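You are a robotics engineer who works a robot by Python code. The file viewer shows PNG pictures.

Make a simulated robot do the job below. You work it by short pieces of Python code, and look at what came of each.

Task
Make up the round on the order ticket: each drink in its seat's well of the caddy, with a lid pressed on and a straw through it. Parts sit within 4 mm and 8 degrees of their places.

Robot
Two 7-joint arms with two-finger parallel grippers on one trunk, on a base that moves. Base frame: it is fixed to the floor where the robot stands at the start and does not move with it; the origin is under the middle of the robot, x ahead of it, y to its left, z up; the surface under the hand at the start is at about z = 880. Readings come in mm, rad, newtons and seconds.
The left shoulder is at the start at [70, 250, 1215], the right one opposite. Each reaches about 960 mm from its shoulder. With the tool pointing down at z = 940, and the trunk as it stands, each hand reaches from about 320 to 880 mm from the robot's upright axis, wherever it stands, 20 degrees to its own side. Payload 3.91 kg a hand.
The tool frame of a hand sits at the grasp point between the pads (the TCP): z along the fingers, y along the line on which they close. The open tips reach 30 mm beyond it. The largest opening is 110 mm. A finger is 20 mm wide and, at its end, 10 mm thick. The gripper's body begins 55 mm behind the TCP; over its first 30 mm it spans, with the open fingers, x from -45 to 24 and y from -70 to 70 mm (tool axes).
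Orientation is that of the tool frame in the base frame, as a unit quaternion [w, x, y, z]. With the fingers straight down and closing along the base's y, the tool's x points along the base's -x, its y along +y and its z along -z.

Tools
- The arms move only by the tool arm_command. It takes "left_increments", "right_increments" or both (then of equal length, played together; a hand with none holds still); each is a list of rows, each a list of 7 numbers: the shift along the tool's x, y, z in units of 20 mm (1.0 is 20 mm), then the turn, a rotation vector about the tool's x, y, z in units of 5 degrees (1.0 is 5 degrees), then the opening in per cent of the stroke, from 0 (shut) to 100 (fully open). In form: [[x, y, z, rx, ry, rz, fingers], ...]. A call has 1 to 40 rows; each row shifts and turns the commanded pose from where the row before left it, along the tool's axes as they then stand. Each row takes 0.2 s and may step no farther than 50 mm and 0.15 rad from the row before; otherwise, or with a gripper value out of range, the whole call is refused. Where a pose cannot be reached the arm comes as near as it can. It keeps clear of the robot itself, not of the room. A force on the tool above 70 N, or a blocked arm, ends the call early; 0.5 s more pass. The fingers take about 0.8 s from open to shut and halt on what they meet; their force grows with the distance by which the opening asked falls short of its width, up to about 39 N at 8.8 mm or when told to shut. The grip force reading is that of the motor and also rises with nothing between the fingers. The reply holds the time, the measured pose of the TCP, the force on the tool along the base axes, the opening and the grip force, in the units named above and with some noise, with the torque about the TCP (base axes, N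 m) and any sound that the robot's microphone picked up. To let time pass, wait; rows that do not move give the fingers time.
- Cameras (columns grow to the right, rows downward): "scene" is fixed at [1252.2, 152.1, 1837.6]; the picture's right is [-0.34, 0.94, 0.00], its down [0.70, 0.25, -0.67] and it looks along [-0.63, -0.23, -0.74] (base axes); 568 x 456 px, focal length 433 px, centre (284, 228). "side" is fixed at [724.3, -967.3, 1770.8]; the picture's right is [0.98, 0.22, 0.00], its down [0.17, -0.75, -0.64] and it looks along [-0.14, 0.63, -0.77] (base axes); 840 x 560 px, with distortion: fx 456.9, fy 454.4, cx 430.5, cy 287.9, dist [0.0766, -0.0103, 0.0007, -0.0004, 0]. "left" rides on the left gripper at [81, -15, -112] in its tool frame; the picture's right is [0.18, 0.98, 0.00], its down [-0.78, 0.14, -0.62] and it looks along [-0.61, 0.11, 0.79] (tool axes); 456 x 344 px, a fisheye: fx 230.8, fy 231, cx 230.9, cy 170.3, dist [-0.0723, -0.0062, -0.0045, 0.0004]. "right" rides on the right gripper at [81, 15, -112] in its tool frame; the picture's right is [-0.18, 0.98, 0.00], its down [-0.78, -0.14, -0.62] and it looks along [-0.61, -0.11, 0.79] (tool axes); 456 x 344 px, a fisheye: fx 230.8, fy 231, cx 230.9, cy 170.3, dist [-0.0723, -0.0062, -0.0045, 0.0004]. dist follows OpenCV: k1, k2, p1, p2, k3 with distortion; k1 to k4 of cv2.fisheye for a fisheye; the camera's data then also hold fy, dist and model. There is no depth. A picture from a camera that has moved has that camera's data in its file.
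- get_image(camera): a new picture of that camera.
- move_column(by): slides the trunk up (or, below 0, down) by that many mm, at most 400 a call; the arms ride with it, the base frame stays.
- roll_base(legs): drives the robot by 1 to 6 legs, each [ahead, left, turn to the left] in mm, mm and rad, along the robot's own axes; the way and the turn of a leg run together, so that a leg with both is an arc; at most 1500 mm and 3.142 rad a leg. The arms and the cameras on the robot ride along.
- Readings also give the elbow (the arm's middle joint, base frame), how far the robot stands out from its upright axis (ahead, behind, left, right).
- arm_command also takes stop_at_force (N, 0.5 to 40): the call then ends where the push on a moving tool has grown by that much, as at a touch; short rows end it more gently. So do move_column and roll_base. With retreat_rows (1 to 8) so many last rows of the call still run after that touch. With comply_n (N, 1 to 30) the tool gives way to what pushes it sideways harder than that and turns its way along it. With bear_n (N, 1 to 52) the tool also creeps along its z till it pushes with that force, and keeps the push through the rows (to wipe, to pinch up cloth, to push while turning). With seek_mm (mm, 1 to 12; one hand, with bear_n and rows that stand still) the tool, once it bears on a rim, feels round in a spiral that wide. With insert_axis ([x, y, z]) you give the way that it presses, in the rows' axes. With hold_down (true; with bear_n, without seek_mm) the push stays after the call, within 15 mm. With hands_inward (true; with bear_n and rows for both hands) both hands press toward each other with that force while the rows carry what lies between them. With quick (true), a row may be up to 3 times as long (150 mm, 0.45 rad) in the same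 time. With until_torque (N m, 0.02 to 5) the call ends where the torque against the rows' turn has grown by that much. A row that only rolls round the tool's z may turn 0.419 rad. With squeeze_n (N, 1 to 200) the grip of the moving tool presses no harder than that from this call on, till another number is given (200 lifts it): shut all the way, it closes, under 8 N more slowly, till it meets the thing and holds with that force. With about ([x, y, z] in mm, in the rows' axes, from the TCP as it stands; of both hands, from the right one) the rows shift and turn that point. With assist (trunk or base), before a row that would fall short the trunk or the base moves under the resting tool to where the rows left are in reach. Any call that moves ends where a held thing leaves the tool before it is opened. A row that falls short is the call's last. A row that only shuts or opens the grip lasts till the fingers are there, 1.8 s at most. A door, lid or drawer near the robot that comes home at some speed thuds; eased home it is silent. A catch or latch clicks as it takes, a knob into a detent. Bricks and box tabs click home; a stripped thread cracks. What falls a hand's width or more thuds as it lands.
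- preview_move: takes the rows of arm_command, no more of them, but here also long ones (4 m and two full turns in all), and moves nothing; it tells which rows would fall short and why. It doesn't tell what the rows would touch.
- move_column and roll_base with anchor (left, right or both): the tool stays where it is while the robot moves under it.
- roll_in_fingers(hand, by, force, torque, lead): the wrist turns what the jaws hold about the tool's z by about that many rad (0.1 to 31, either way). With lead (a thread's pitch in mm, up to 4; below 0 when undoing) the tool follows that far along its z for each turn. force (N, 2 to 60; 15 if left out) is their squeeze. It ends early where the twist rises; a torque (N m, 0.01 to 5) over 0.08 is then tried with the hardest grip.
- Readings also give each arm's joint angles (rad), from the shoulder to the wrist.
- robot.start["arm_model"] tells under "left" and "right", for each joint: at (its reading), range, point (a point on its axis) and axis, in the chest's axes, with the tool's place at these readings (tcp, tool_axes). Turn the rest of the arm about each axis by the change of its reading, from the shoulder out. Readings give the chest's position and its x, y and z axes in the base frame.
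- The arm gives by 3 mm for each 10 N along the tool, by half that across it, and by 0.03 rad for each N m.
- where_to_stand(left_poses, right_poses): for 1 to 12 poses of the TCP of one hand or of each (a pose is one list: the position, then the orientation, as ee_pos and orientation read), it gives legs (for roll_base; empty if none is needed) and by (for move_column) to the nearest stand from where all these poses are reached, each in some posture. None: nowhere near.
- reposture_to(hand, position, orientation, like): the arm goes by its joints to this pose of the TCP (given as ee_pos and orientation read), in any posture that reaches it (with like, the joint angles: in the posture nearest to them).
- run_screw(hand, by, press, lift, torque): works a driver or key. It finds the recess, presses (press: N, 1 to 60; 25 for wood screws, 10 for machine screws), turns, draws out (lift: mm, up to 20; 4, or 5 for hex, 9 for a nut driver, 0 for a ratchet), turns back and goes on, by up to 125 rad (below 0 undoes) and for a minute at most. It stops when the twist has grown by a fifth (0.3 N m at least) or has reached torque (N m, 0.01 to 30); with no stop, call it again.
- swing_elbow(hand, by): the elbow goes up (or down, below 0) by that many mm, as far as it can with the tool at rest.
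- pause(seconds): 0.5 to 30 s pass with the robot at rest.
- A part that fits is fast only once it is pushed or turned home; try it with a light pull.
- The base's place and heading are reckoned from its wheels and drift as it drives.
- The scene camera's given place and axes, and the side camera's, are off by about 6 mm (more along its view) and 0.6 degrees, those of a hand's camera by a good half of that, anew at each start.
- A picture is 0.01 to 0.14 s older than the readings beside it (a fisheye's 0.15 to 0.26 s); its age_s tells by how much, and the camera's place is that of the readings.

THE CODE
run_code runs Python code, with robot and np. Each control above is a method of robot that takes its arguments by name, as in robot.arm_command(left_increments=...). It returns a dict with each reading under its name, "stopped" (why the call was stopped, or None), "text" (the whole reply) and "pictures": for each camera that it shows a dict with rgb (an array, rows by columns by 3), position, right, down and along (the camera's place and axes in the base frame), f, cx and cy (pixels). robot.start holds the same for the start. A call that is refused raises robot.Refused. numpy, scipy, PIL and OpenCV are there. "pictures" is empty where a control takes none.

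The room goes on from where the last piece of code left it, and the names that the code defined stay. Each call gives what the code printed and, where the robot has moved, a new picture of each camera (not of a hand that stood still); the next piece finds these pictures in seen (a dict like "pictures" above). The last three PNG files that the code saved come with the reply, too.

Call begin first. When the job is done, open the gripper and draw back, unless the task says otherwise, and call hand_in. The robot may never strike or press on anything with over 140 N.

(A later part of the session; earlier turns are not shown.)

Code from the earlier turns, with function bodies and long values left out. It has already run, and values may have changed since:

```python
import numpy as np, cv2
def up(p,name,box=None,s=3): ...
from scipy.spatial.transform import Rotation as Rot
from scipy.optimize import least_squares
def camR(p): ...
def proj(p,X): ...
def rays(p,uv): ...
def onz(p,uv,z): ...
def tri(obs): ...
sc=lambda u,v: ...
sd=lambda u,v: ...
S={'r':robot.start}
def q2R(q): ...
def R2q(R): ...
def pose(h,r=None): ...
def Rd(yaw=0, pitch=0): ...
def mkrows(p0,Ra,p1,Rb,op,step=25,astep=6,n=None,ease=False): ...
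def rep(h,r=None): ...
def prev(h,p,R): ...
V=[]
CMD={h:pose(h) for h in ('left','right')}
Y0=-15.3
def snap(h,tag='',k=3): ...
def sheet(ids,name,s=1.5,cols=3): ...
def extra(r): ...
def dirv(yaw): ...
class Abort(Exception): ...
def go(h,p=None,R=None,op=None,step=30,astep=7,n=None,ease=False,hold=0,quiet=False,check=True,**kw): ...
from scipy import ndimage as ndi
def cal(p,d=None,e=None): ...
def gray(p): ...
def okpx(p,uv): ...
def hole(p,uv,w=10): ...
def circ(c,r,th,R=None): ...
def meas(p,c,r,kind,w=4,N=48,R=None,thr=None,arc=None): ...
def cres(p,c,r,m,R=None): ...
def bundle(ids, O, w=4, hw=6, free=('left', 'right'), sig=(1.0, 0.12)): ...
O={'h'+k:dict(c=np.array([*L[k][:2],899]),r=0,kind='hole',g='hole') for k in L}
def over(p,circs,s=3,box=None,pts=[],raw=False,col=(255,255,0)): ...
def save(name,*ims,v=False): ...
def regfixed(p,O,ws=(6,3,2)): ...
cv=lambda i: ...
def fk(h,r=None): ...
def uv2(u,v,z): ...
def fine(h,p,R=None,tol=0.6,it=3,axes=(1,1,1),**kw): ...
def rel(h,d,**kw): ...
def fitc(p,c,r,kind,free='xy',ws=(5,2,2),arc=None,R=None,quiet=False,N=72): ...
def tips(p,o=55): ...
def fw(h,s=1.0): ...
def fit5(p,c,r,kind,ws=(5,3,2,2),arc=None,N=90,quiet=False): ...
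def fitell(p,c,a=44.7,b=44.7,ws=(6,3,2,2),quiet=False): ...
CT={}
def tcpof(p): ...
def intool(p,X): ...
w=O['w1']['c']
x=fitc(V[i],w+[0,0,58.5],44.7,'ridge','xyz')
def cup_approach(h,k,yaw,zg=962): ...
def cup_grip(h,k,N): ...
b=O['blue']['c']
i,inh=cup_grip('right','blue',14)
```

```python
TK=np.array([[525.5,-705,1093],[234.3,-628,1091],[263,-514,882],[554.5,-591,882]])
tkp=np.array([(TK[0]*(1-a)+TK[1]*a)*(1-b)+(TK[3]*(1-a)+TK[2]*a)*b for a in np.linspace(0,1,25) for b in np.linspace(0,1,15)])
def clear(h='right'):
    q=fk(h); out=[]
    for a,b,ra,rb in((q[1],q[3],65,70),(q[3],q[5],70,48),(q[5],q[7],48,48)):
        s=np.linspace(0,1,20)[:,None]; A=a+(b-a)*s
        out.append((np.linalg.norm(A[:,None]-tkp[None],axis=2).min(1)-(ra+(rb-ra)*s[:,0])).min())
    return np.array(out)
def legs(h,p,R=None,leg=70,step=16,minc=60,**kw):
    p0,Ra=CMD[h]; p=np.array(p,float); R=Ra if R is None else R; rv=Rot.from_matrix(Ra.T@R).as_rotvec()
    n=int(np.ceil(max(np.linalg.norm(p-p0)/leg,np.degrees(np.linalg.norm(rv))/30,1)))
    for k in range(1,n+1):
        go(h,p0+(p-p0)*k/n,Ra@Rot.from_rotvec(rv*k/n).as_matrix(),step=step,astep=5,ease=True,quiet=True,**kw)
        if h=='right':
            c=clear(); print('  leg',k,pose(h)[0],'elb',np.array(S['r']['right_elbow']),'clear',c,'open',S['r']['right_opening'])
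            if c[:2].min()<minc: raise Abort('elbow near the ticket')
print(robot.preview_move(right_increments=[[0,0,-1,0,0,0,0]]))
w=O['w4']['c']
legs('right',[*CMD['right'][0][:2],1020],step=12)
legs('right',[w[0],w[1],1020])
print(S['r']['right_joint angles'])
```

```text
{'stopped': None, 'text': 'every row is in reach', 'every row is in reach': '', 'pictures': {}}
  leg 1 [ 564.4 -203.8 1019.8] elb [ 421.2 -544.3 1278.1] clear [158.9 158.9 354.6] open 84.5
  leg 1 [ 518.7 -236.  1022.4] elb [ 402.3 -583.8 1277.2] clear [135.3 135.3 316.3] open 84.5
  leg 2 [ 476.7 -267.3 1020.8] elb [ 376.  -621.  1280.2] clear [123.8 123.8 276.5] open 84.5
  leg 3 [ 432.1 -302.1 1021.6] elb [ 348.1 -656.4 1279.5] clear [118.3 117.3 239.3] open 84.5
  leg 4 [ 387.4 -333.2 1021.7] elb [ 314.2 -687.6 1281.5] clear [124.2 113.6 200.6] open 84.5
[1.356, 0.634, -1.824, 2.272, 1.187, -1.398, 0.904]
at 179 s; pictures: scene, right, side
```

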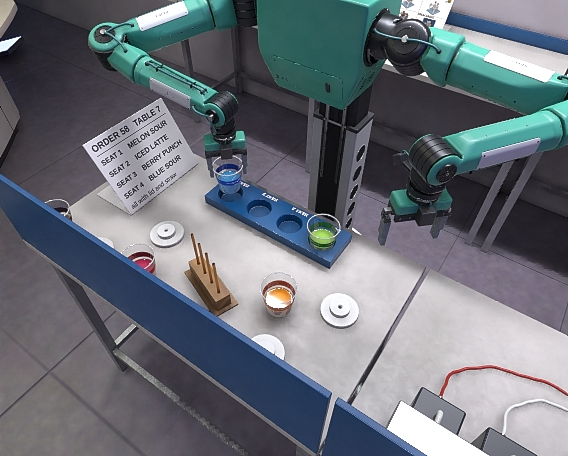

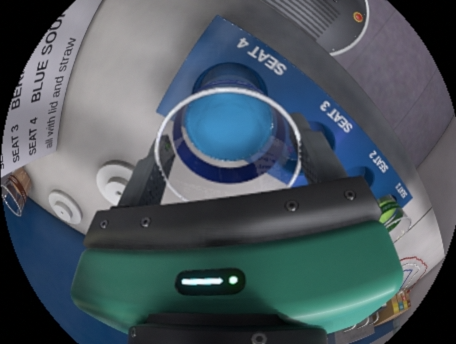

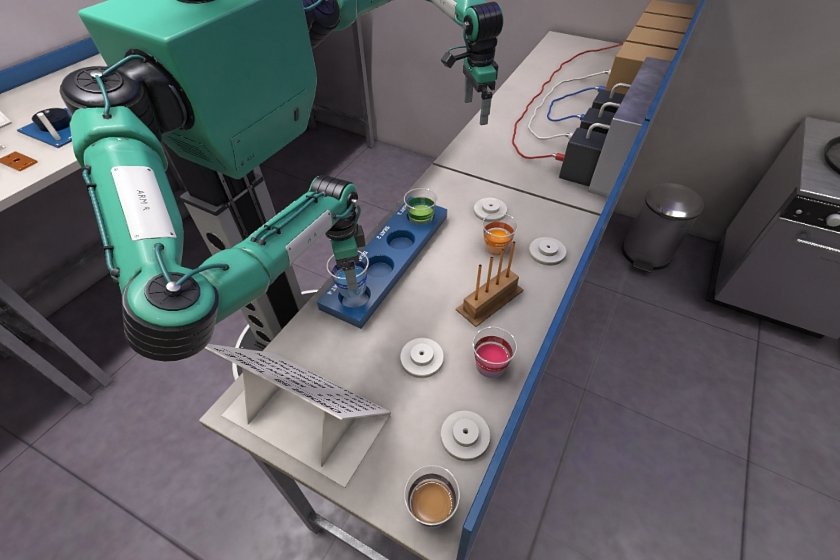

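```python
def localize(p,keys,ws=(3,2),quiet=False):
    e=np.zeros(6); gray(p)
    for w_ in ws:
        q=cal(p,e=e); q['g']=p['g']
        ms=[(O[k],meas(q,O[k]['c'],O[k]['r'],O[k]['kind'],w_)) for k in keys if np.linalg.norm(O[k]['c']-q['position'])<450]
        ms=[(o,m) for o,m in ms if len(m)>=8]
        if not ms: return
        def f(d):
            qq=cal(p,e=d); R=np.concatenate([cres(qq,o['c'],o['r'],m) for o,m in ms])
            return np.concatenate([np.sign(R)*np.sqrt(np.log1p((R/.5)**2))*.5,d/np.repeat([0.8,0.07],3)])
        e=least_squares(f,e).x
    p['e']=e
    if not quiet: print('  loc',np.round(e,2).tolist(),'n',[len(m) for o,m in ms])
def tcpw(p):
    # TCP pose in the map frame, after the view's own correction
    q=cal(p,np.zeros(6),p.get('e')); return tcpof(q)
def cup_place(h,wk,inh,keys):
    w=O[wk]['c']; off=np.array([inh[0]*0.5,inh[1],inh[2]])
    t,R=pose(h); c=t+R@off
    rel(h,[w[0]-c[0],w[1]-c[1],1006-c[2]],step=8,ease=True,quiet=True)
    i=snap(h); p=V[i]; t,R=tcpof(p); x=fitell(p,t+R@inh,45.6,43.8); inh=intool(p,x); off=np.array([inh[0]*0.5,inh[1],inh[2]])
    localize(p,keys); t,R=tcpw(p); c=t+R@off; d=w[:2]-c[:2]; print('to shift',d)
    save('a.png',over(p,[(c,44.7),(c-[0,0,85],30)]+[(O[k]['c'],O[k]['r']) for k in keys+[wk]],3,(0,0,456,230)))
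    if np.linalg.norm(d)>5: raise Abort('off')
    rel(h,[*d,0],n=1,hold=1,quiet=True)
    r=rel(h,[0,0,977-c[2]],step=5,stop_at_force=3.5)
    if r['stopped']: raise Abort('early touch')
    r=rel(h,[0,0,-12],step=1,stop_at_force=3)
    if not r['stopped']: raise Abort('no touch')
    rel(h,[0,0,-1],n=1,hold=2); print('rim z',(pose(h)[0]+pose(h)[1]@inh)[2],S['r'].get(h+'_mean force'))
def cup_release(h,k,wk,keys):
    go(h,op=100,n=1,hold=3,quiet=True); rel(h,[0,0,75],step=12,ease=True,quiet=True)
    i=snap(h); p=V[i]; localize(p,keys); w=O[wk]['c']; x=fitc(p,w+[0,0,58.7],44.7,'ridge','xyz'); fitell(p,x); print(k,'off the well',x[:2]-w[:2]); O[k]['c']=np.array([*x[:2],971.5]); print(clear())
O['green']['c']=np.array([475,-12,971.5])
cup_place('right','w4',inh,['w3','w2','lC','lD','w4'])
```

```text
ell [ 393.1 -330.4 1005.3   45.6   43.8] n 54 res 0.25 in tool [-2.   0.4 -2.3]
  loc [-1.06, -0.11, 0.2, 0.01, -0.04, 0.01] n [9, 17, 22]
to shift [-1.8 -0.5]
right t 183.6 p [ 388.5 -333.4  974.7] err [-3.3 -0.6  0.8] rot err [-0.2, 0.3, 0.4] F [-0.9 -0.2 -1.9] T [0.01, -0.03, -0.04] open 84.5 grip 11.6 elb [ 311.8 -685.2 1255.8] stop None
right t 185.6 p [ 387.7 -334.3  970.1] err [-4.1 -1.5  8.2] rot err [-0.17, 0.19, 0.4] F [ 0.3 -0.2 -1.5] T [0.01, 0.01, 0.0] open 84.5 grip 11.4 elb [ 311.7 -684.9 1257.4] stop stopped in row 7 (right hand): the force on the tool changed by as much as was asked; the commanded pose now lies on the row's line, as far along as the tool got
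  >> stopped in row 7 (right hand): the force on the tool changed by as much as was asked; the commanded pose now lies on the row's line, as far along as the tool got
right t 186.2 p [ 387.6 -334.1  970.1] err [-0.1  0.2  1. ] rot err [0.0, 0.0, -0.11] F [-0.5 -0.9  1.8] T [-0.07, 0.01, 0.0] open 84.5 grip 11.5 elb [ 311.3 -684.9 1255.7] stop None
rim z 972.4463776705519 [-1.06, -0.99, 1.54]
at 186 s; pictures: scene, right, side, a.png
```

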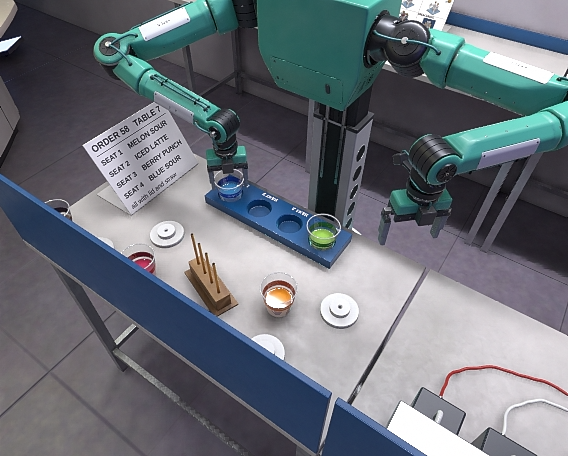

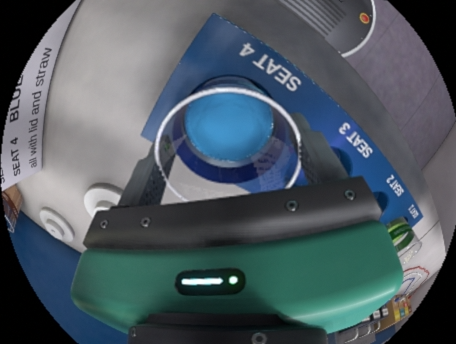

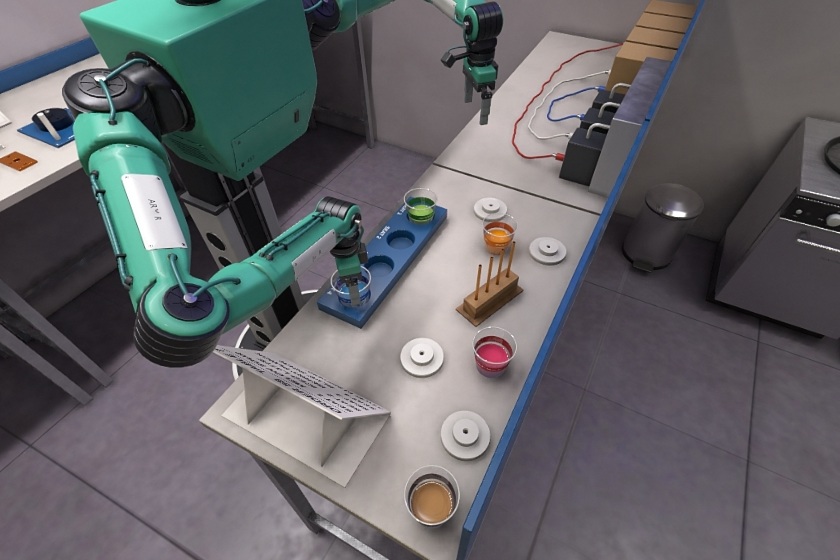

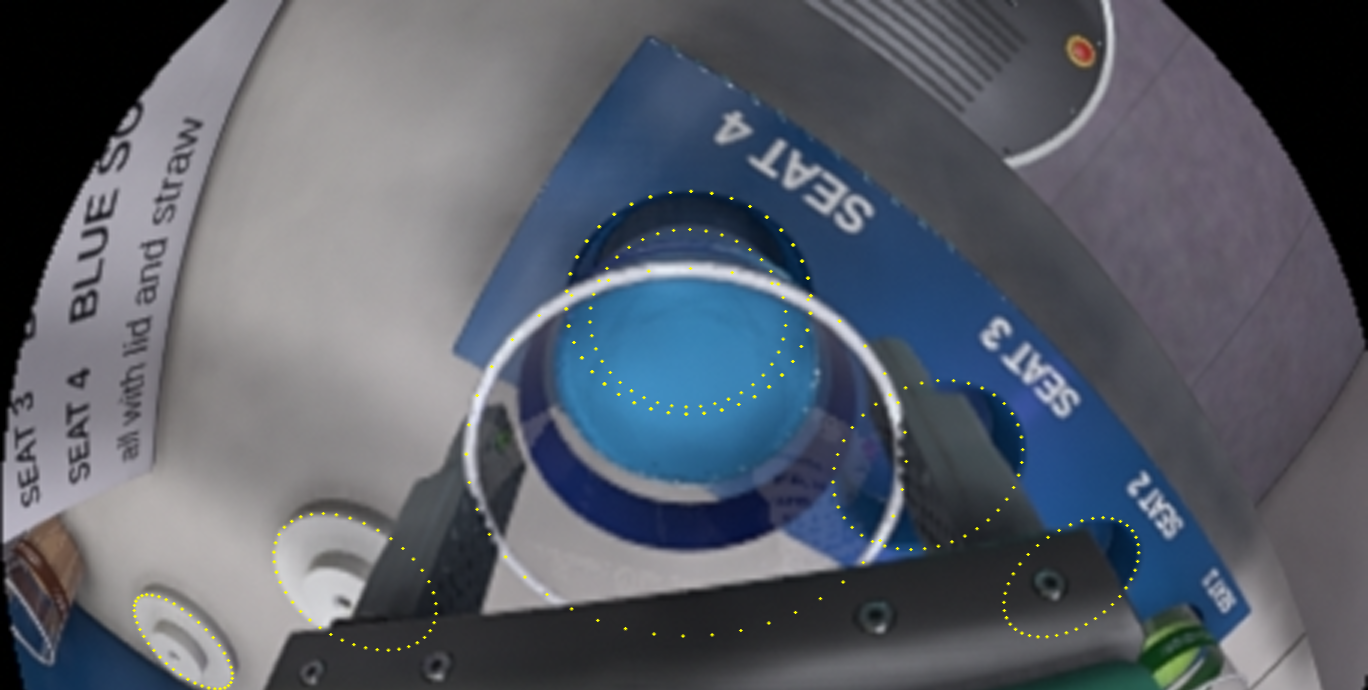

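```python
cup_release('right','blue','w4',['w3','w2','lC'])
rel('right',[0,0,70],quiet=True)
legs('right',uv2(760,-400,1120),Rd(Y0),leg=130,step=30)
c=O['latte']['c']
legs('right',[c[0]+8,c[1]+60,1120],Rd(Y0),leg=80,step=25)
i=snap('right'); fitc(V[i],c,44.7,'ridge','xyz')
PSn=dict(robot.get_image(camera='side')['pictures']['side'],cam='side')
t,R=pose('right'); cam=t+R@CT['right'][0]
save('a.png',over(PSn,[],3,(250,280,560,560),pts=[t,cam,TK[0]]))
```

```text
loc [-0.46, -0.25, 0.4, 0.01, -0.01, 0.01] n [27, 18]
  fit [ 390.1 -332.8  972.3   44.7] n 72 res 0.17
  ell [ 389.9 -332.3  972.8   45.    44.4] n 90 res 0.07 in tool [-1.1  0.7 71.6]
blue off the well [-0.7 -0.4]
[136.9 128.1 213.1]
  leg 1 [ 470.3 -417.  1117. ] elb [ 271.6 -730.3 1344.2] clear [188.4 179.8 196.9] open 109.8
  leg 2 [ 551.3 -498.1 1118. ] elb [ 265.7 -735.  1346.2] clear [189.9 180.1 146.5] open 109.8
  leg 3 [ 633.9 -581.5 1118.8] elb [ 286.3 -718.7 1343.4] clear [185.8 177.1 110.3] open 109.8
  leg 1 [ 660.  -632.2 1119.6] elb [ 295.1 -711.8 1344.1] clear [189.  179.3 102.1] open 109.8
  leg 2 [ 687.  -682.3 1118. ] elb [ 313.4 -700.9 1340.3] clear [183.7 174.9 112.6] open 109.8
  fit [ 678.  -742.1  965.2   44.7] n 72 res 0.06
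at 201 s; pictures: scene, right, side, a.png
```

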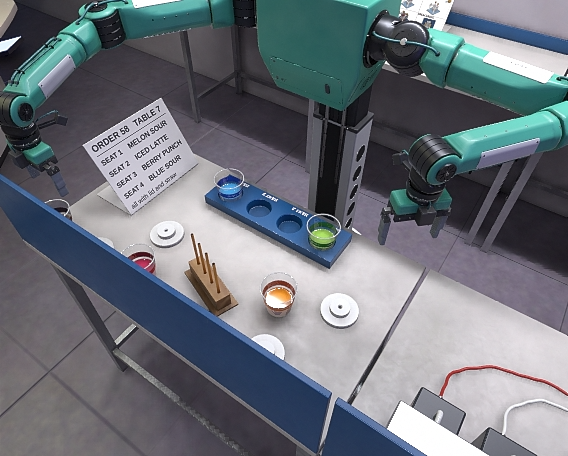

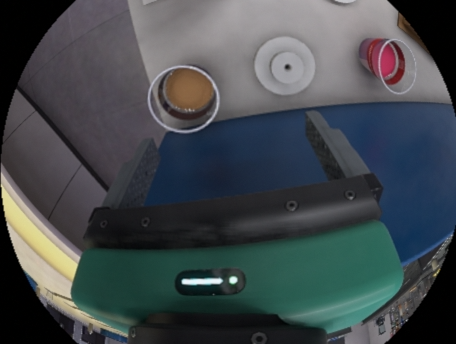

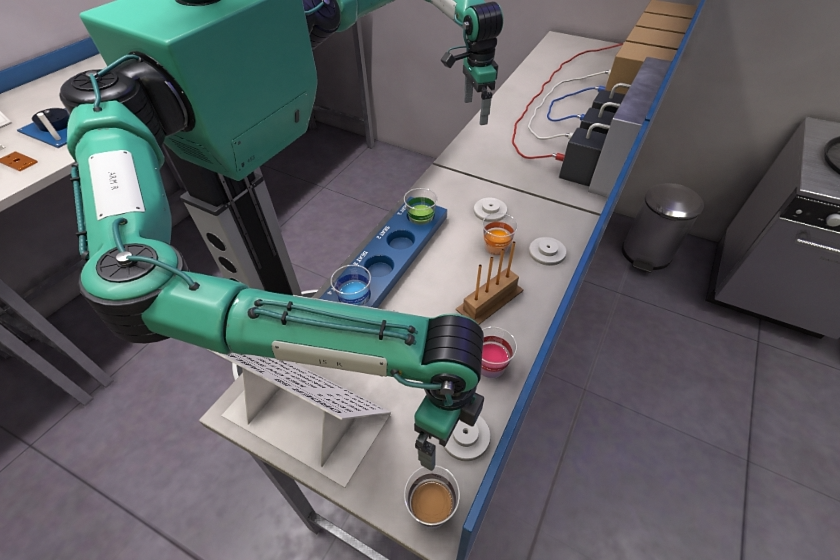

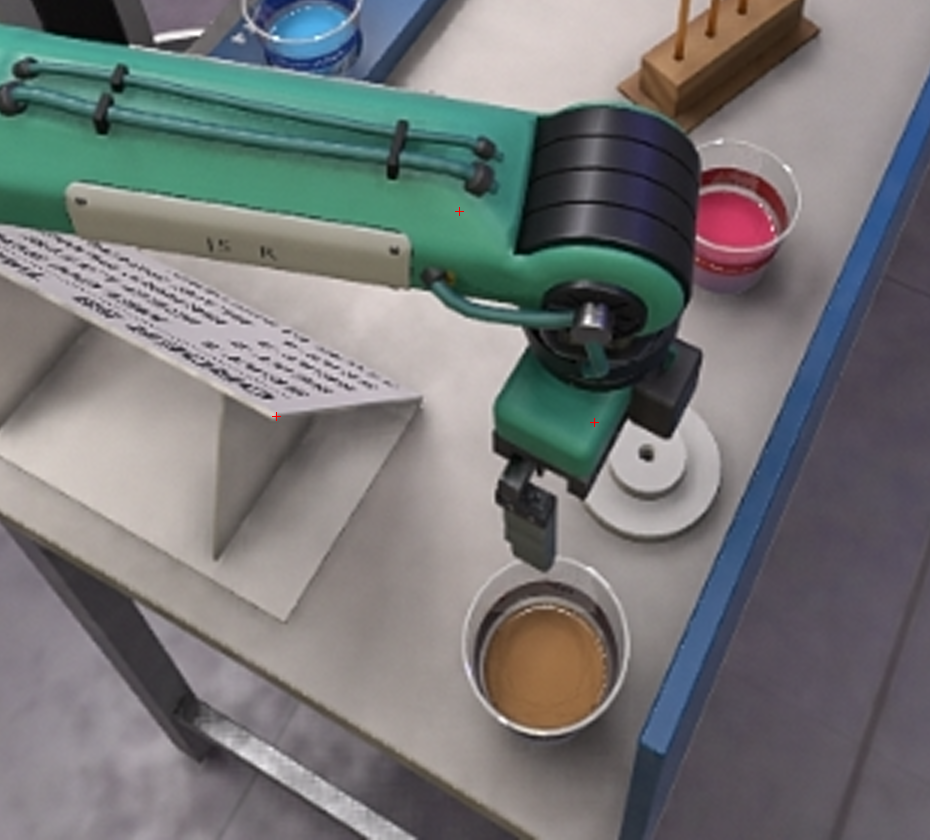

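```python
O['latte']['c']=np.array([677.5,-742.4,965.8]); c=O['latte']['c']
legs('right',[c[0],c[1],1035],Rd(Y0),leg=60,step=20)
cup_approach('right','latte',Y0); print(clear()); i,inh=cup_grip('right','latte',14)
```

```text
leg 1 [ 682.6 -715.7 1074.1] elb [ 313.7 -700.  1318.5] clear [163.6 139.7 103.2] open 109.8
  leg 2 [ 679.8 -742.8 1034.4] elb [ 315.2 -691.7 1298.8] clear [140.5 106.6 106.7] open 109.8
right t 204.6 p [ 678.9 -744.  1029.3] err [ 1.4 -1.6 -0.7] rot err [0.36, 0.07, 0.01] F [ 0.2 -0.2  0.4] T [0.02, -0.02, -0.03] open 109.8 grip 0.0 elb [ 314.7 -692.7 1293.3] stop None
fine right at [ 678.3 -740.5 1029.8] off [ 0.8  1.9 -0.2] tilt [0.08, -0.24] F [-0.1 -0.1 -0.1]
  fit [ 678.3 -743.6  965.9   44.7] n 72 res 0.07
offset [-0.2 -1.6]
right t 209.3 p [ 676.6 -740.4  960.5] err [ 0.7  2.  -1.7] rot err [0.23, -0.03, 0.25] F [ 0.6 -0.2 -0.4] T [0.01, 0.04, 0.02] open 109.8 grip 0.1 elb [ 323.9 -676.8 1261.2] stop None
  ell [ 678.  -742.5  966.9   44.7   44.7] n 49 res 0.12 in tool [-1.4 -0.3 -4.8]
[101.6  47.7 105.1]
right t 214.3 p [ 677.7 -742.5  961.4] err [ 0.6  0.6 -0.8] rot err [0.39, 0.3, 0.14] F [ 0.6 -1.3 -0.2] T [0.02, -0.01, 0.0] open 83.6 grip 11.3 elb [ 325.4 -671.8 1260.3] stop None
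  ell [ 679.2 -742.9  964.    45.3   44.1] n 53 res 0.14 in tool [-0.8  0.2 -2.9]
right t 217.9 p [ 677.2 -741.9  973.1] err [ 0.1  1.2 -1.1] rot err [0.4, 0.41, 0.14] F [ 0.5 -0.8 -1.8] T [0.0, 0.0, 0.02] open 83.7 grip 11.2 elb [ 323.8 -681.1 1273.3] stop None
  ell [ 679.6 -743.6  975.2   45.3   44.1] n 53 res 0.22 in tool [-0.9  0.2 -2.7]
slip [-0.1 -0.   0.1] [0.07, 0.27, -1.02]
at 218 s; pictures: scene, right, side
```

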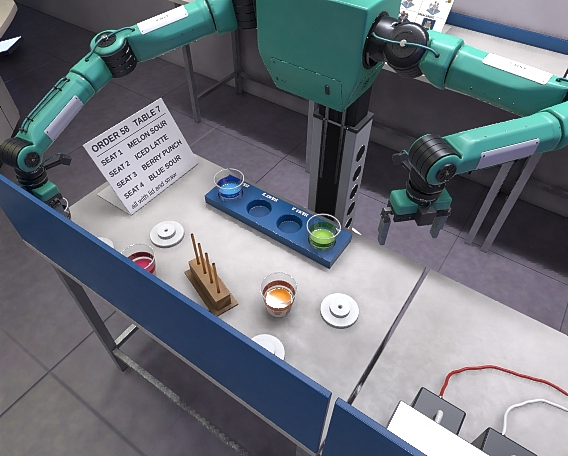

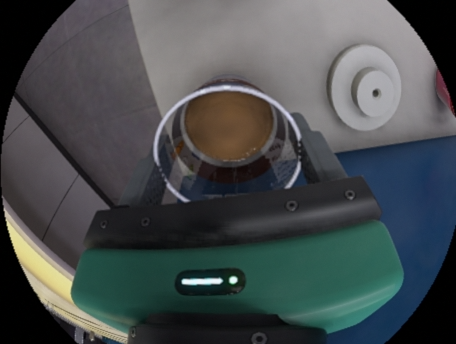

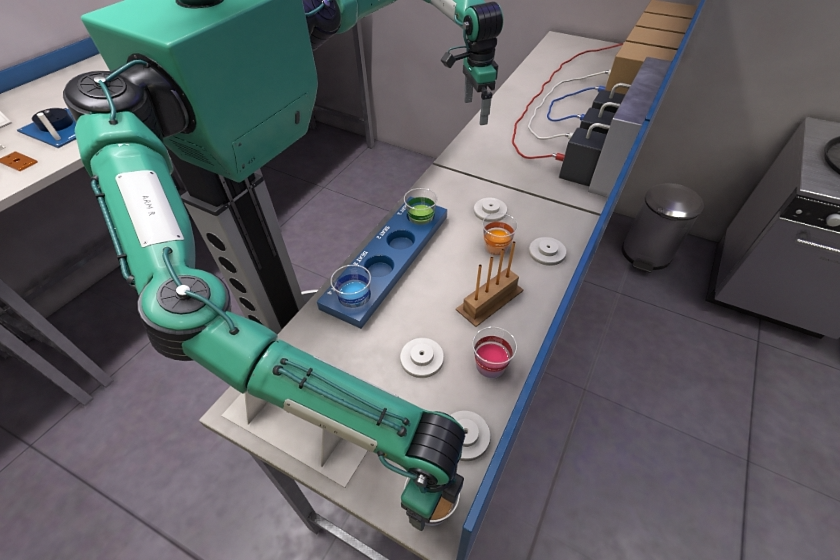

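```python
legs('right',uv2(835,-547,1080),leg=120,step=14,minc=40)
legs('right',uv2(790,-380,1080),leg=180,step=18)
legs('right',uv2(620,-220,1080),Rd(15),leg=125,step=18)
w=O['w2']['c']
legs('right',[w[0],w[1],1080],Rd(50),leg=140,step=18)
legs('right',[w[0],w[1],1025],leg=100,step=12)
cup_place('right','w2',inh,['w3','green','lA','orange','w2'])
```

```text
leg 1 [ 668.5 -741.8 1078.9] elb [ 301.7 -709.9 1322.3] clear [168.2 142.7  96.1] open 83.7
  leg 1 [ 669.1 -567.7 1078.3] elb [ 319.9 -692.4 1323.7] clear [166.6 154.7 126. ] open 83.7
  leg 1 [ 607.5 -468.7 1078.7] elb [ 317.8 -695.6 1330.4] clear [172.3 161.3 165.1] open 83.7
  leg 2 [ 546.8 -371.  1079.8] elb [ 336.6 -675.5 1323. ] clear [162.6 159.4 234. ] open 83.7
  leg 1 [ 496.6 -245.2 1080.1] elb [ 395.  -602.4 1317.3] clear [167.4 167.4 327.9] open 83.7
  leg 2 [ 448.3 -118.9 1080.5] elb [ 444.6 -488.9 1310.8] clear [217.8 217.8 424.8] open 83.7
  leg 1 [ 449.1 -120.8 1025.4] elb [ 439.1 -488.5 1279.6] clear [198.6 198.6 404.4] open 83.7
  ell [ 445.9 -119.2 1006.8   45.5   43.9] n 54 res 0.18 in tool [-0.7  0.4 -3. ]
  loc [0.36, 0.01, 0.5, -0.01, 0.0, 0.02] n [31, 20]
to shift [ 0.8 -0.6]
right t 242.3 p [ 446.5 -119.7  973.2] err [ 2.  -0.2 -0.3] rot err [-0.0, -0.0, -0.1] F [ 0.2 -0.3 -1.3] T [-0.01, -0.01, 0.0] open 83.7 grip 11.6 elb [ 435.9 -479.4 1249.8] stop None
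right t 244.1 p [ 446.1 -118.   969.2] err [1.6 1.5 7.7] rot err [-0.0, -0.0, -0.1] F [ 0.4 -0.1 -0.3] T [0.02, -0.01, -0.01] open 83.7 grip 10.7 elb [ 434.1 -481.6 1249.2] stop stopped in row 6 (right hand): the force on the tool changed by as much as was asked; the commanded pose now lies on the row's line, as far along as the tool got
  >> stopped in row 6 (right hand): the force on the tool changed by as much as was asked; the commanded pose now lies on the row's line, as far along as the tool got
right t 244.7 p [ 446.3 -117.8  969.1] err [0.2 0.2 0.9] rot err [-0.15, 0.06, 0.0] F [-0.3  1.  -1. ] T [-0.04, 0.04, -0.01] open 83.7 grip 12.4 elb [ 431.9 -480.  1248.8] stop None
rim z 972.138396648043 [-0.54, -0.73, 0.06]
at 245 s; pictures: scene, right, side, a.png
```

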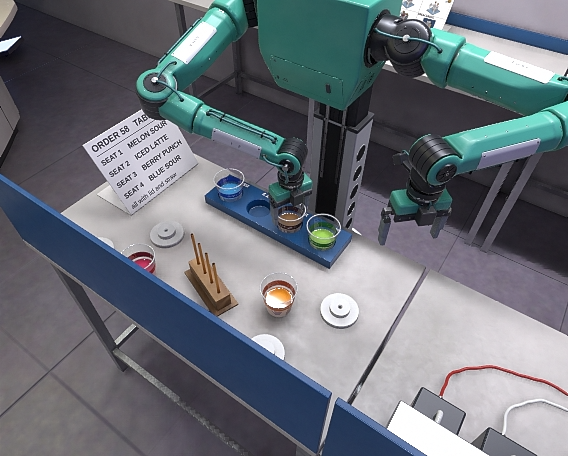

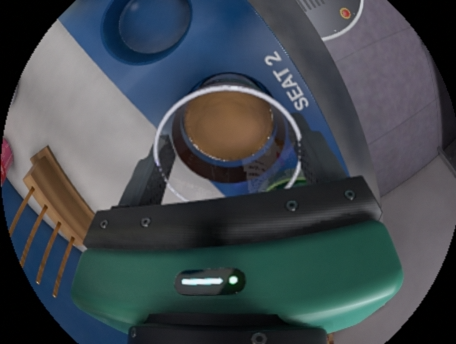

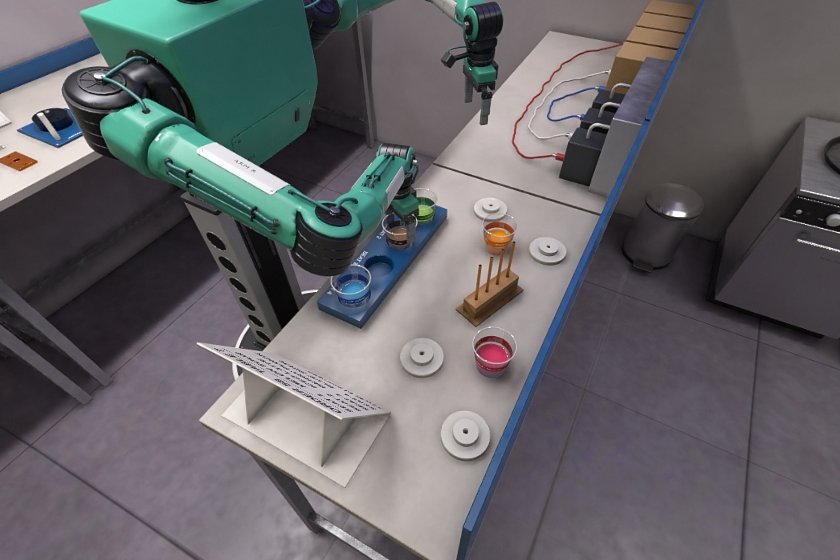

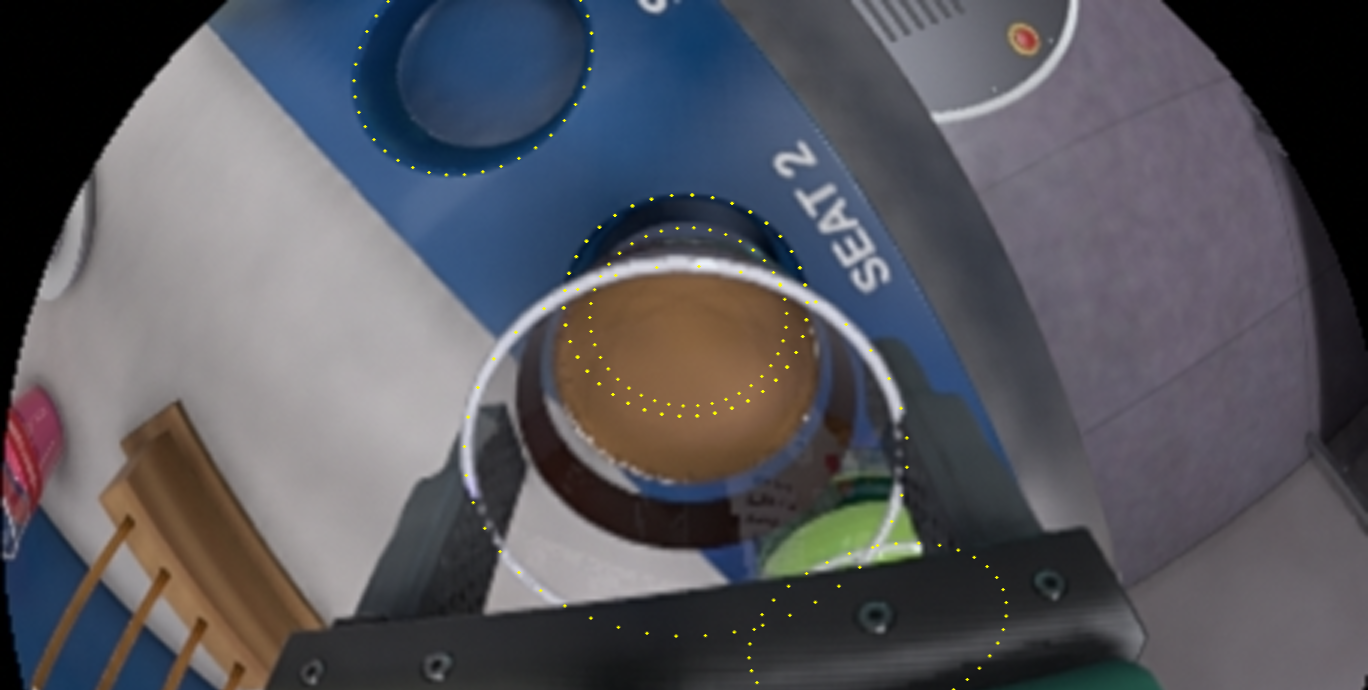

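```python
cup_release('right','latte','w2',['w3','orange','lC'])
rel('right',[0,0,75],quiet=True)
c=O['pink']['c']
legs('right',uv2(660,-200,1120),Rd(15),leg=150,step=30)
legs('right',[c[0],c[1],1120],Rd(Y0),leg=150,step=30)
cup_approach('right','pink',Y0); print(clear()); i,inh=cup_grip('right','pink',14)
```

```text
loc [-0.34, -0.02, -0.01, 0.0, -0.02, -0.0] n [33, 8]
  fit [ 446.9 -119.3  971.6   44.7] n 72 res 0.19
  ell [ 446.6 -119.   971.7   45.    44.4] n 90 res 0.07 in tool [-0.8  0.  71.7]
latte off the well [0.4 0.3]
[203.9 203.9 411. ]
  leg 1 [ 515.9 -243.  1118.5] elb [ 401.7 -594.5 1335.6] clear [184.9 184.9 354.6] open 109.8
  leg 2 [ 588.8 -363.8 1121.7] elb [ 355.5 -658.9 1342.2] clear [179.9 179.9 270.3] open 109.8
  leg 1 [ 661.7 -395.6 1120.1] elb [ 375.6 -634.7 1337.4] clear [175.7 175.7 262.7] open 109.8
  leg 2 [ 735.  -431.5 1119.3] elb [ 399.3 -599.5 1332.5] clear [181.1 181.1 271. ] open 109.8
right t 258.3 p [ 735.7 -430.6 1027.3] err [-2.  -0.1 -2.7] rot err [0.23, -0.03, 0.13] F [ 0.4  0.7 -0.6] T [-0.02, 0.02, -0.02] open 109.8 grip 0.1 elb [ 399.7 -587.6 1290.7] stop None
fine right at [ 737.8 -429.7 1030. ] off [0.1 0.8 0. ] tilt [0.2, -0.26] F [-0.8 -0.1 -0.3]
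  fit [ 737.8 -429.7  966.1   44.7] n 72 res 0.05
offset [-0.1  0.6]
right t 263.1 p [ 738.1 -430.6  961.3] err [-1.6 -0.7 -2.1] rot err [-0.02, -0.11, 0.14] F [ 0.3 -0.1 -0.5] T [0.02, 0.01, -0.02] open 109.8 grip 0.0 elb [ 406.6 -566.8 1254.5] stop None
  ell [ 737.4 -430.7  966.1   44.7   44.7] n 54 res 0.11 in tool [ 1.   0.7 -3.8]
[124.2 124.2 209. ]
right t 267.5 p [ 740.4 -429.8  963. ] err [ 1.5 -0.8 -0.1] rot err [0.1, -0.13, 0.25] F [-0.5  0.  -0.2] T [-0.01, -0.05, 0.02] open 84.8 grip 11.5 elb [ 402.9 -563.9 1251.5] stop None
  ell [ 738.2 -429.5  964.    45.5   43.9] n 53 res 0.19 in tool [ 0.1  0.4 -2.3]
right t 271.0 p [ 738.  -429.8  973.8] err [-0.9 -0.8 -1.3] rot err [0.0, 0.0, 0.25] F [-0.6  0.7 -1.4] T [-0.03, 0.0, -0.01] open 84.7 grip 11.5 elb [ 405.  -569.2 1263.9] stop None
  ell [ 738.2 -430.4  975.2   45.4   44. ] n 53 res 0.21 in tool [ 0.   0.3 -2.1]
slip [-0.  -0.1  0.2] [0.0, -0.01, -1.3]
at 271 s; pictures: scene, right, side
```

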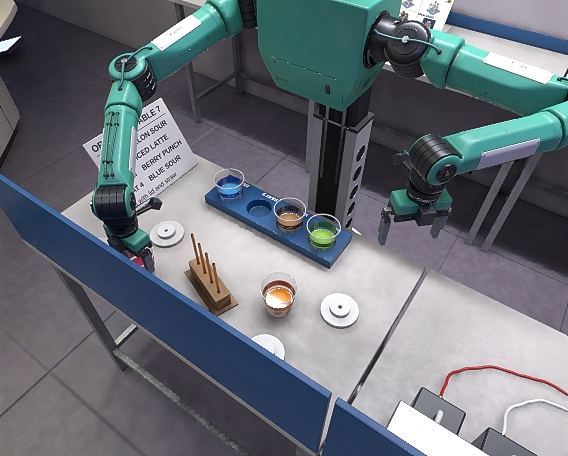

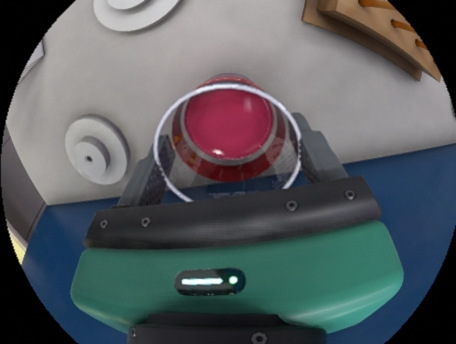

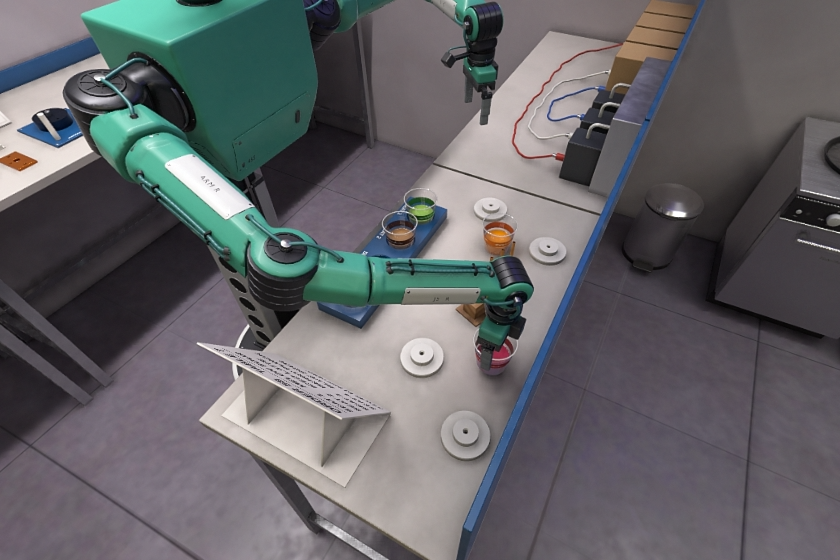

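```python
legs('right',uv2(818,-232,1080),leg=120,step=14)
legs('right',uv2(630,-245,1080),Rd(15),leg=200,step=18)
w=O['w3']['c']
legs('right',[w[0],w[1],1080],Rd(55),leg=120,step=18)
fine('right',[w[0],w[1],1080],Rd(55),tol=1.5,it=1)
legs('right',CMD['right'][0]-[0,0,55],leg=100,step=12)
cup_place('right','w3',inh,['blue','latte','lC','orange','w3'])
```

```text
leg 1 [ 732.4 -432.3 1079.5] elb [ 400.  -596.7 1315.9] clear [164.2 164.2 250.9] open 84.7
  leg 1 [ 640.6 -415.4 1079.5] elb [ 357.2 -657.2 1322.7] clear [159.9 159.5 219.8] open 84.7
  leg 2 [ 549.2 -398.9 1080.8] elb [ 318.6 -691.8 1320.9] clear [162.8 155.7 209.5] open 84.7
  leg 1 [ 482.4 -312.2 1080.9] elb [ 351.7 -658.6 1319.1] clear [158.9 158.5 269.2] open 84.7
  leg 2 [ 419.4 -228.  1081.2] elb [ 399.5 -594.2 1311. ] clear [161.1 161.1 327.8] open 84.7
fine right at [ 416.2 -224.4 1079.8] off [-2.6  1.6 -0.2] tilt [-0.05, 0.1] F [ 0.2 -0.5 -0.5]
  leg 1 [ 418.8 -225.7 1025. ] elb [ 396.5 -590.9 1281.4] clear [134.2 134.2 302. ] open 84.7
  ell [ 418.6 -223.5 1005.1   45.5   43.9] n 54 res 0.2 in tool [ 0.2  0.5 -2.2]
  loc [-0.49, -0.87, -0.46, 0.01, -0.06, 0.02] n [26, 30, 22]
to shift [ 0.4 -1.4]
right t 290.6 p [ 419.2 -227.3  973.4] err [ 0.2 -1.4 -1.3] rot err [0.1, 0.05, 0.05] F [-0.3  0.4 -1.1] T [0.02, -0.02, 0.01] open 84.7 grip 11.4 elb [ 387.7 -590.3 1249.8] stop None
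right t 292.5 p [ 420.5 -227.8  971.3] err [ 1.5 -1.9  8.6] rot err [0.05, -0.1, 0.05] F [0.6 2.1 0.2] T [0.05, -0.02, 0.01] open 84.7 grip 11.7 elb [ 388.5 -588.1 1246.7] stop stopped in row 7 (right hand): the force on the tool changed by as much as was asked; the commanded pose now lies on the row's line, as far along as the tool got
  >> stopped in row 7 (right hand): the force on the tool changed by as much as was asked; the commanded pose now lies on the row's line, as far along as the tool got
right t 293.3 p [ 420.3 -227.5  971.2] err [-0.2  0.3  0.9] rot err [-0.1, -0.05, 0.0] F [0.  0.5 2.5] T [-0.06, 0.01, -0.01] open 84.7 grip 11.9 elb [ 387.8 -587.7 1247.6] stop None
rim z 973.3699138099378 [0.62, 0.26, 2.01]
at 293 s; pictures: scene, right, side, a.png
```

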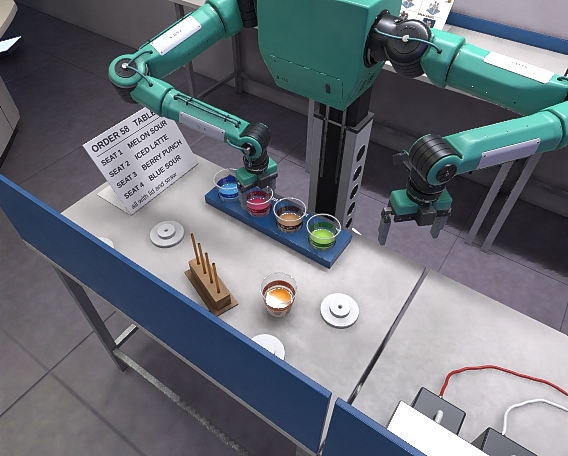

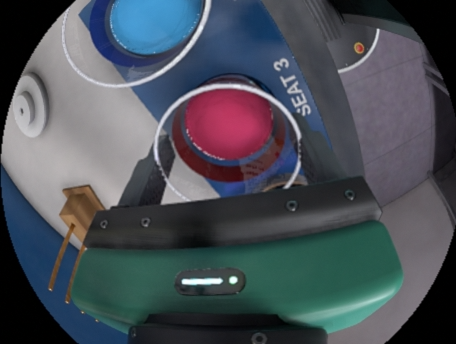

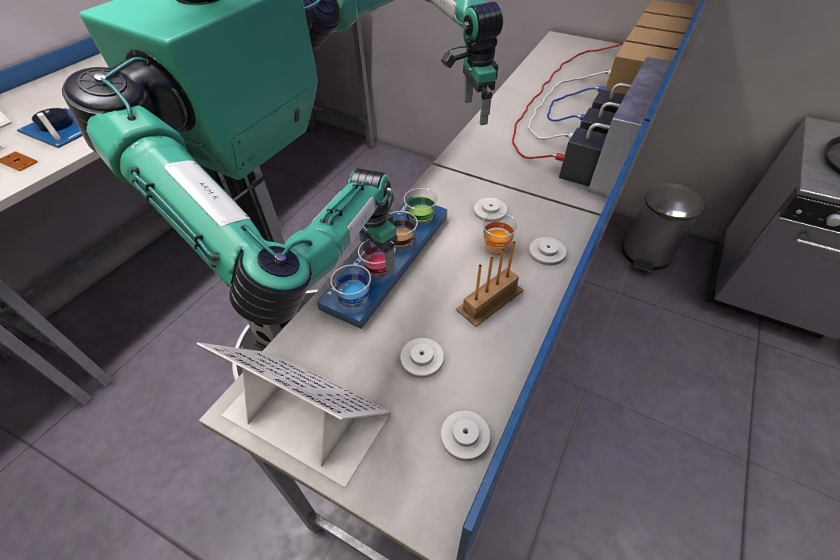

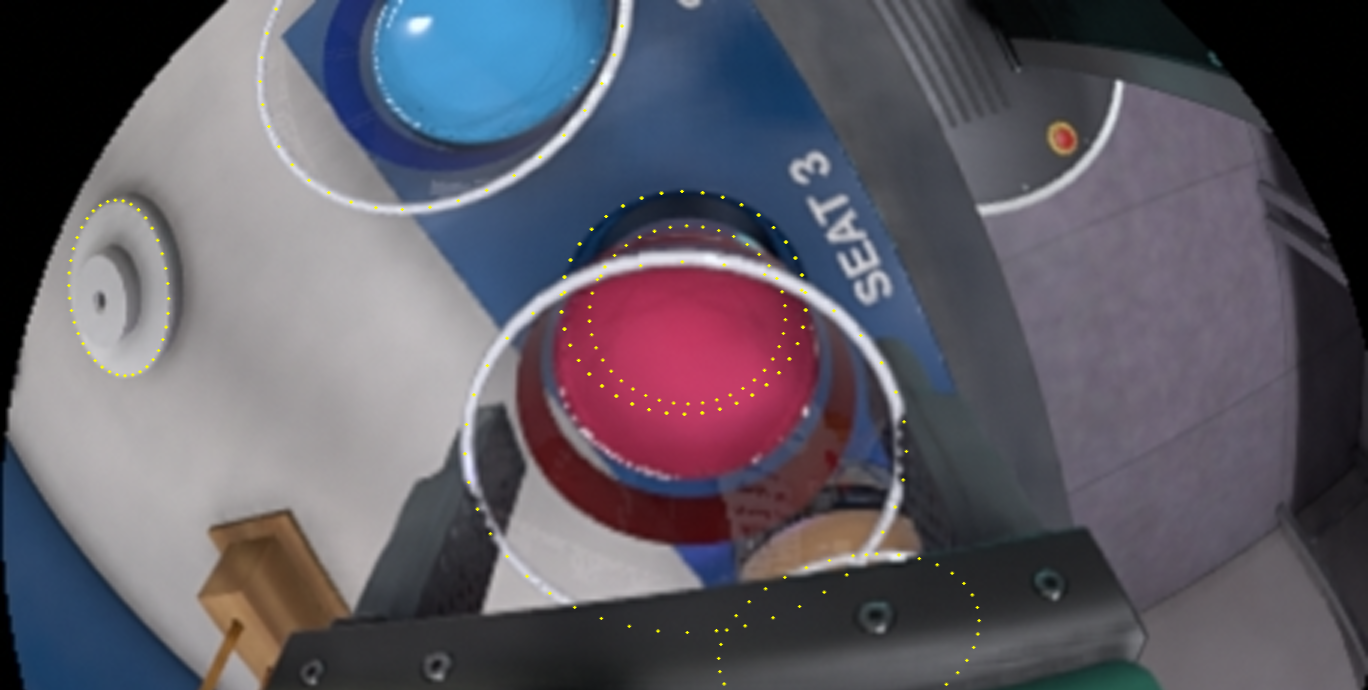

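```python
cup_release('right','pink','w3',['blue','latte','lC'])
rel('right',[0,0,40],quiet=True)
def lid_approach(h,k,yaw,op=62):
    c=O['l'+k]['c']; R=Rd(yaw)
    go(h,[c[0],c[1],1000],R,op=100,quiet=True); fine(h,[c[0],c[1],1000],R,tol=1.2,it=1)
    i=snap(h); p=V[i]; x=fitc(p,c,48.1,'down'); uv=hole(p,proj(cal(p),O['h'+k]['c'])[0],5); print('  hole',onz(cal(p),uv,901.5))
    d=x[:2]-tcpof(p)[0][:2]; print('offset',d)
    if np.linalg.norm(x[:3]-c)>4: raise Abort('lid not where expected')
    r=rel(h,[d[0],d[1],929-tcpof(p)[0][2]],step=10,op=op,stop_at_force=4)
    if r['stopped']: raise Abort('touched')
    i=snap(h); p=V[i]; uv=hole2(p,proj(cal(p),O['h'+k]['c'])[0]); X=onz(cal(p),uv,901.5); d=X[:2]-tcpof(p)[0][:2]; print('  hole',X,'offset',d)
    return i,d
def hole2(p,uv,w=9):
    g=ndi.gaussian_filter(gray(p),0.7); u,v=np.round(uv).astype(int); s=g[v-w:v+w+1,u-w:u+w+1]
    bg=np.median(s); t=np.clip(bg-s-0.4*(bg-s.min()),0,None); yy,xx=np.mgrid[-w:w+1,-w:w+1]
    return np.array([u+(t*xx).sum()/t.sum(),v+(t*yy).sum()/t.sum()])
c=O['lC']['c']
legs('right',[c[0],c[1],1080],Rd(20),leg=150,step=30)
i,d=lid_approach('right','C',20); print(clear())
save('a.png',over(V[i],[(c,48.1),(c+[0,0,12],25)],4,(120,20,340,220),pts=tips(V[i],34)))
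```

```text
loc [-0.66, -0.66, 0.18, 0.03, -0.07, -0.0] n [28, 20, 47]
  fit [ 419.5 -227.6  971.7   44.7] n 72 res 0.18
  ell [ 419.2 -226.5  972.4   44.9   44.5] n 90 res 0.06 in tool [ 0.5  0.6 71.7]
pink off the well [ 0.6 -1.6]
[139. 139. 310.]
  leg 1 [ 501.8 -338.1 1084.1] elb [ 344.2 -672.2 1322.6] clear [160.6 159.1 253.8] open 109.6
  leg 2 [ 585.4 -445.8 1078.2] elb [ 314.1 -697.5 1322.3] clear [165.9 155.9 178.1] open 109.6
fine right at [ 585.2 -448.1  998.8] off [-0.7 -0.4 -1.2] tilt [-0.02, 0.11] F [-0.3 -0.9 -0.9]
  fit [ 586.  -447.9  891.3   48.1] n 72 res 0.16
  hole [ 584.5 -447.2  901.5]
offset [1.2 0.5]
right t 308.3 p [ 584.  -445.9  928.9] err [-2.7  0.7  0.5] rot err [-0.04, 0.23, 0.09] F [ 0.3 -0.3 -0.1] T [0.03, 0.0, -0.01] open 67.5 grip 0.1 elb [ 318.1 -671.4 1254.2] stop None
  hole [ 586.4 -447.5  901.5] offset [ 0.3 -1.2]
[ 91.8  72.8 108.5]
at 309 s; pictures: scene, right, side, a.png
```

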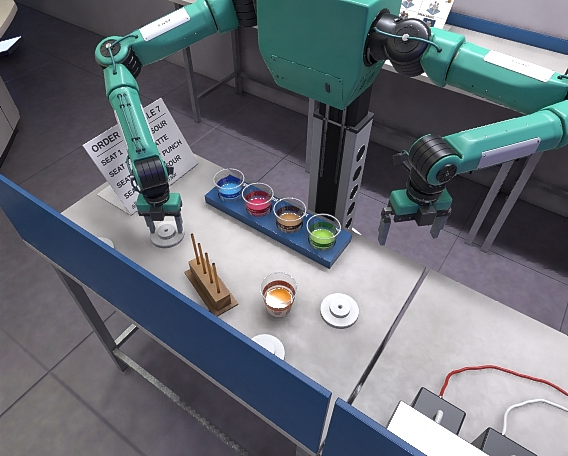

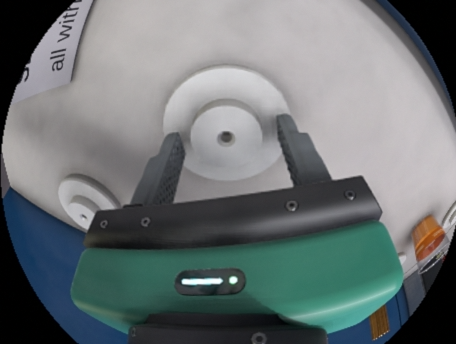

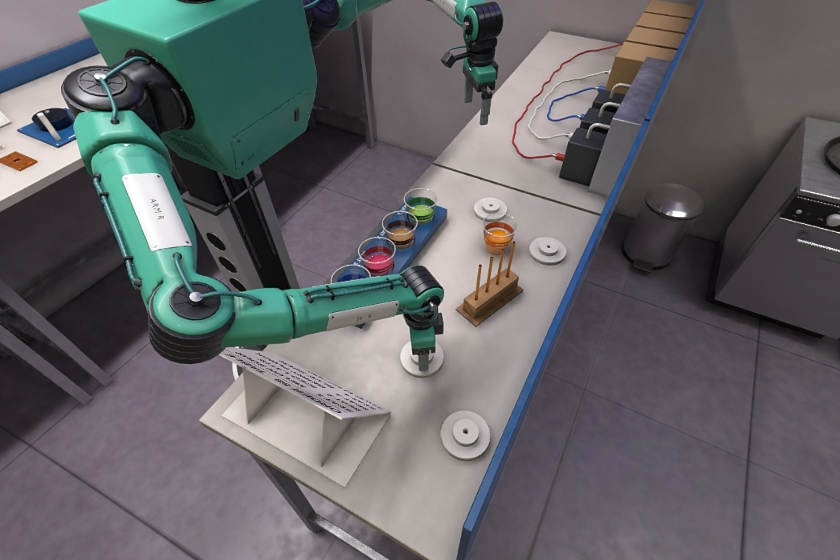

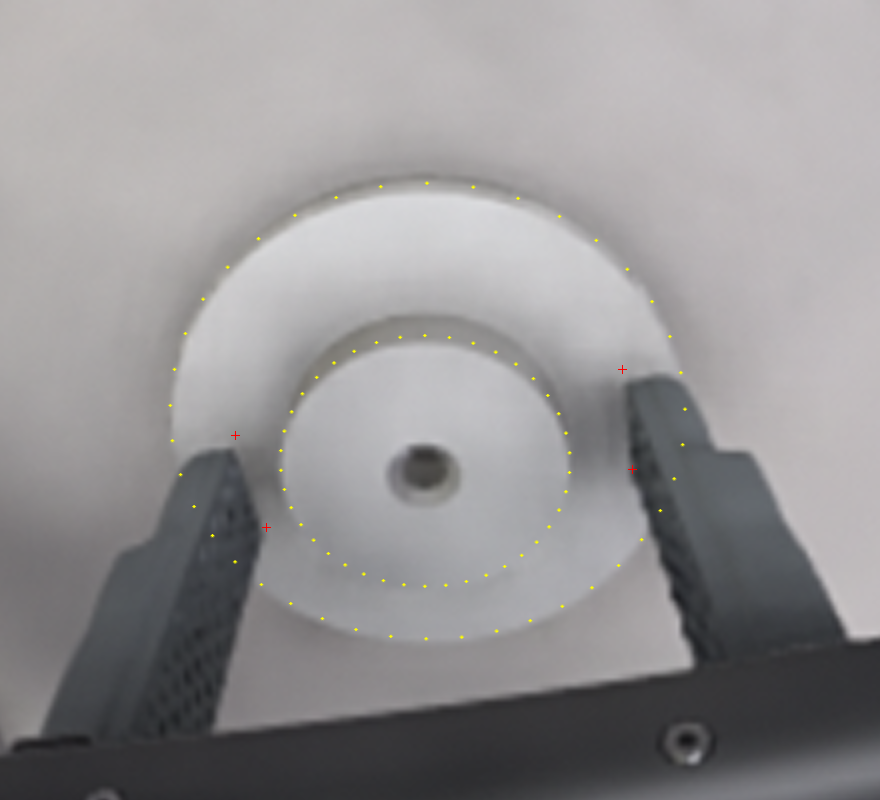

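```python
def lid_grip(h,k,d,N=22):
    rel(h,[d[0],d[1],0],n=1,hold=1,quiet=True)
    r=rel(h,[0,0,-12],step=1,stop_at_force=3)
    if not r['stopped']: raise Abort('no touch')
    rel(h,[0,0,0.8],n=1,hold=2,quiet=True); zt=pose(h)[0][2]; print('z',zt,S['r'].get(h+'_mean force'))
    go(h,op=0,n=1,hold=5,squeeze_n=N); robot.pause(seconds=0.5)
    i=snap(h); p=V[i]; uv=hole2(p,proj(cal(p),O['h'+k]['c'])[0]); X=onz(cal(p),uv,901.5); a=intool(p,X); print('hole px',uv,'in tool',a)
    rel(h,[0,0,25],step=6,ease=True,quiet=True)
    i=snap(h); p=V[i]; uv2_=hole2(p,uv); rep(h); print('hole px',uv2_)
    return i,a,uv2_
i,a,hp=lid_grip('right','C',d)
t,R=tcpof(V[i]); c=t+R@a
save('a.png',over(V[i],[(c-[0,0,10.2],48.1),(c+[0,0,1.8],25)],4,(120,20,340,220),pts=tips(V[i],25)))
```

```text
right t 312.1 p [ 586.1 -446.9  921.3] err [-0.9  0.9  4.9] rot err [0.07, 0.25, 0.09] F [ 1.1 -0.1 -0.1] T [-0.03, -0.02, 0.04] open 67.5 grip 0.0 elb [ 319.1 -674.5 1247.3] stop stopped in row 9 (right hand): the force on the tool changed by as much as was asked; the commanded pose now lies on the row's line, as far along as the tool got
  >> stopped in row 9 (right hand): the force on the tool changed by as much as was asked; the commanded pose now lies on the row's line, as far along as the tool got
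z 921.2 [0.22, -0.04, -0.27]
right t 315.2 p [ 584.6 -447.9  921.4] err [-1.5 -1.  -0.7] rot err [-0.09, -0.13, -0.0] F [-0.1 -0.1 -0.2] T [-0.04, 0.01, -0.01] open 47.8 grip 23.3 elb [ 321.3 -672.1 1247.6] stop None
hole px [228.4 139.8] in tool [-0.1  0.6 21. ]
right t 319.4 p [ 584.7 -447.5  944.9] err [-1.4 -0.6 -2.2] rot err [-0.09, -0.13, -0.0] F [-0.7 -1.1  0.5] T [0.02, -0.01, 0.02] open 47.8 grip 22.8 elb [ 316.2 -680.3 1257.5] stop None
hole px [228.5 139. ]
at 319 s; pictures: scene, right, side, a.png
```

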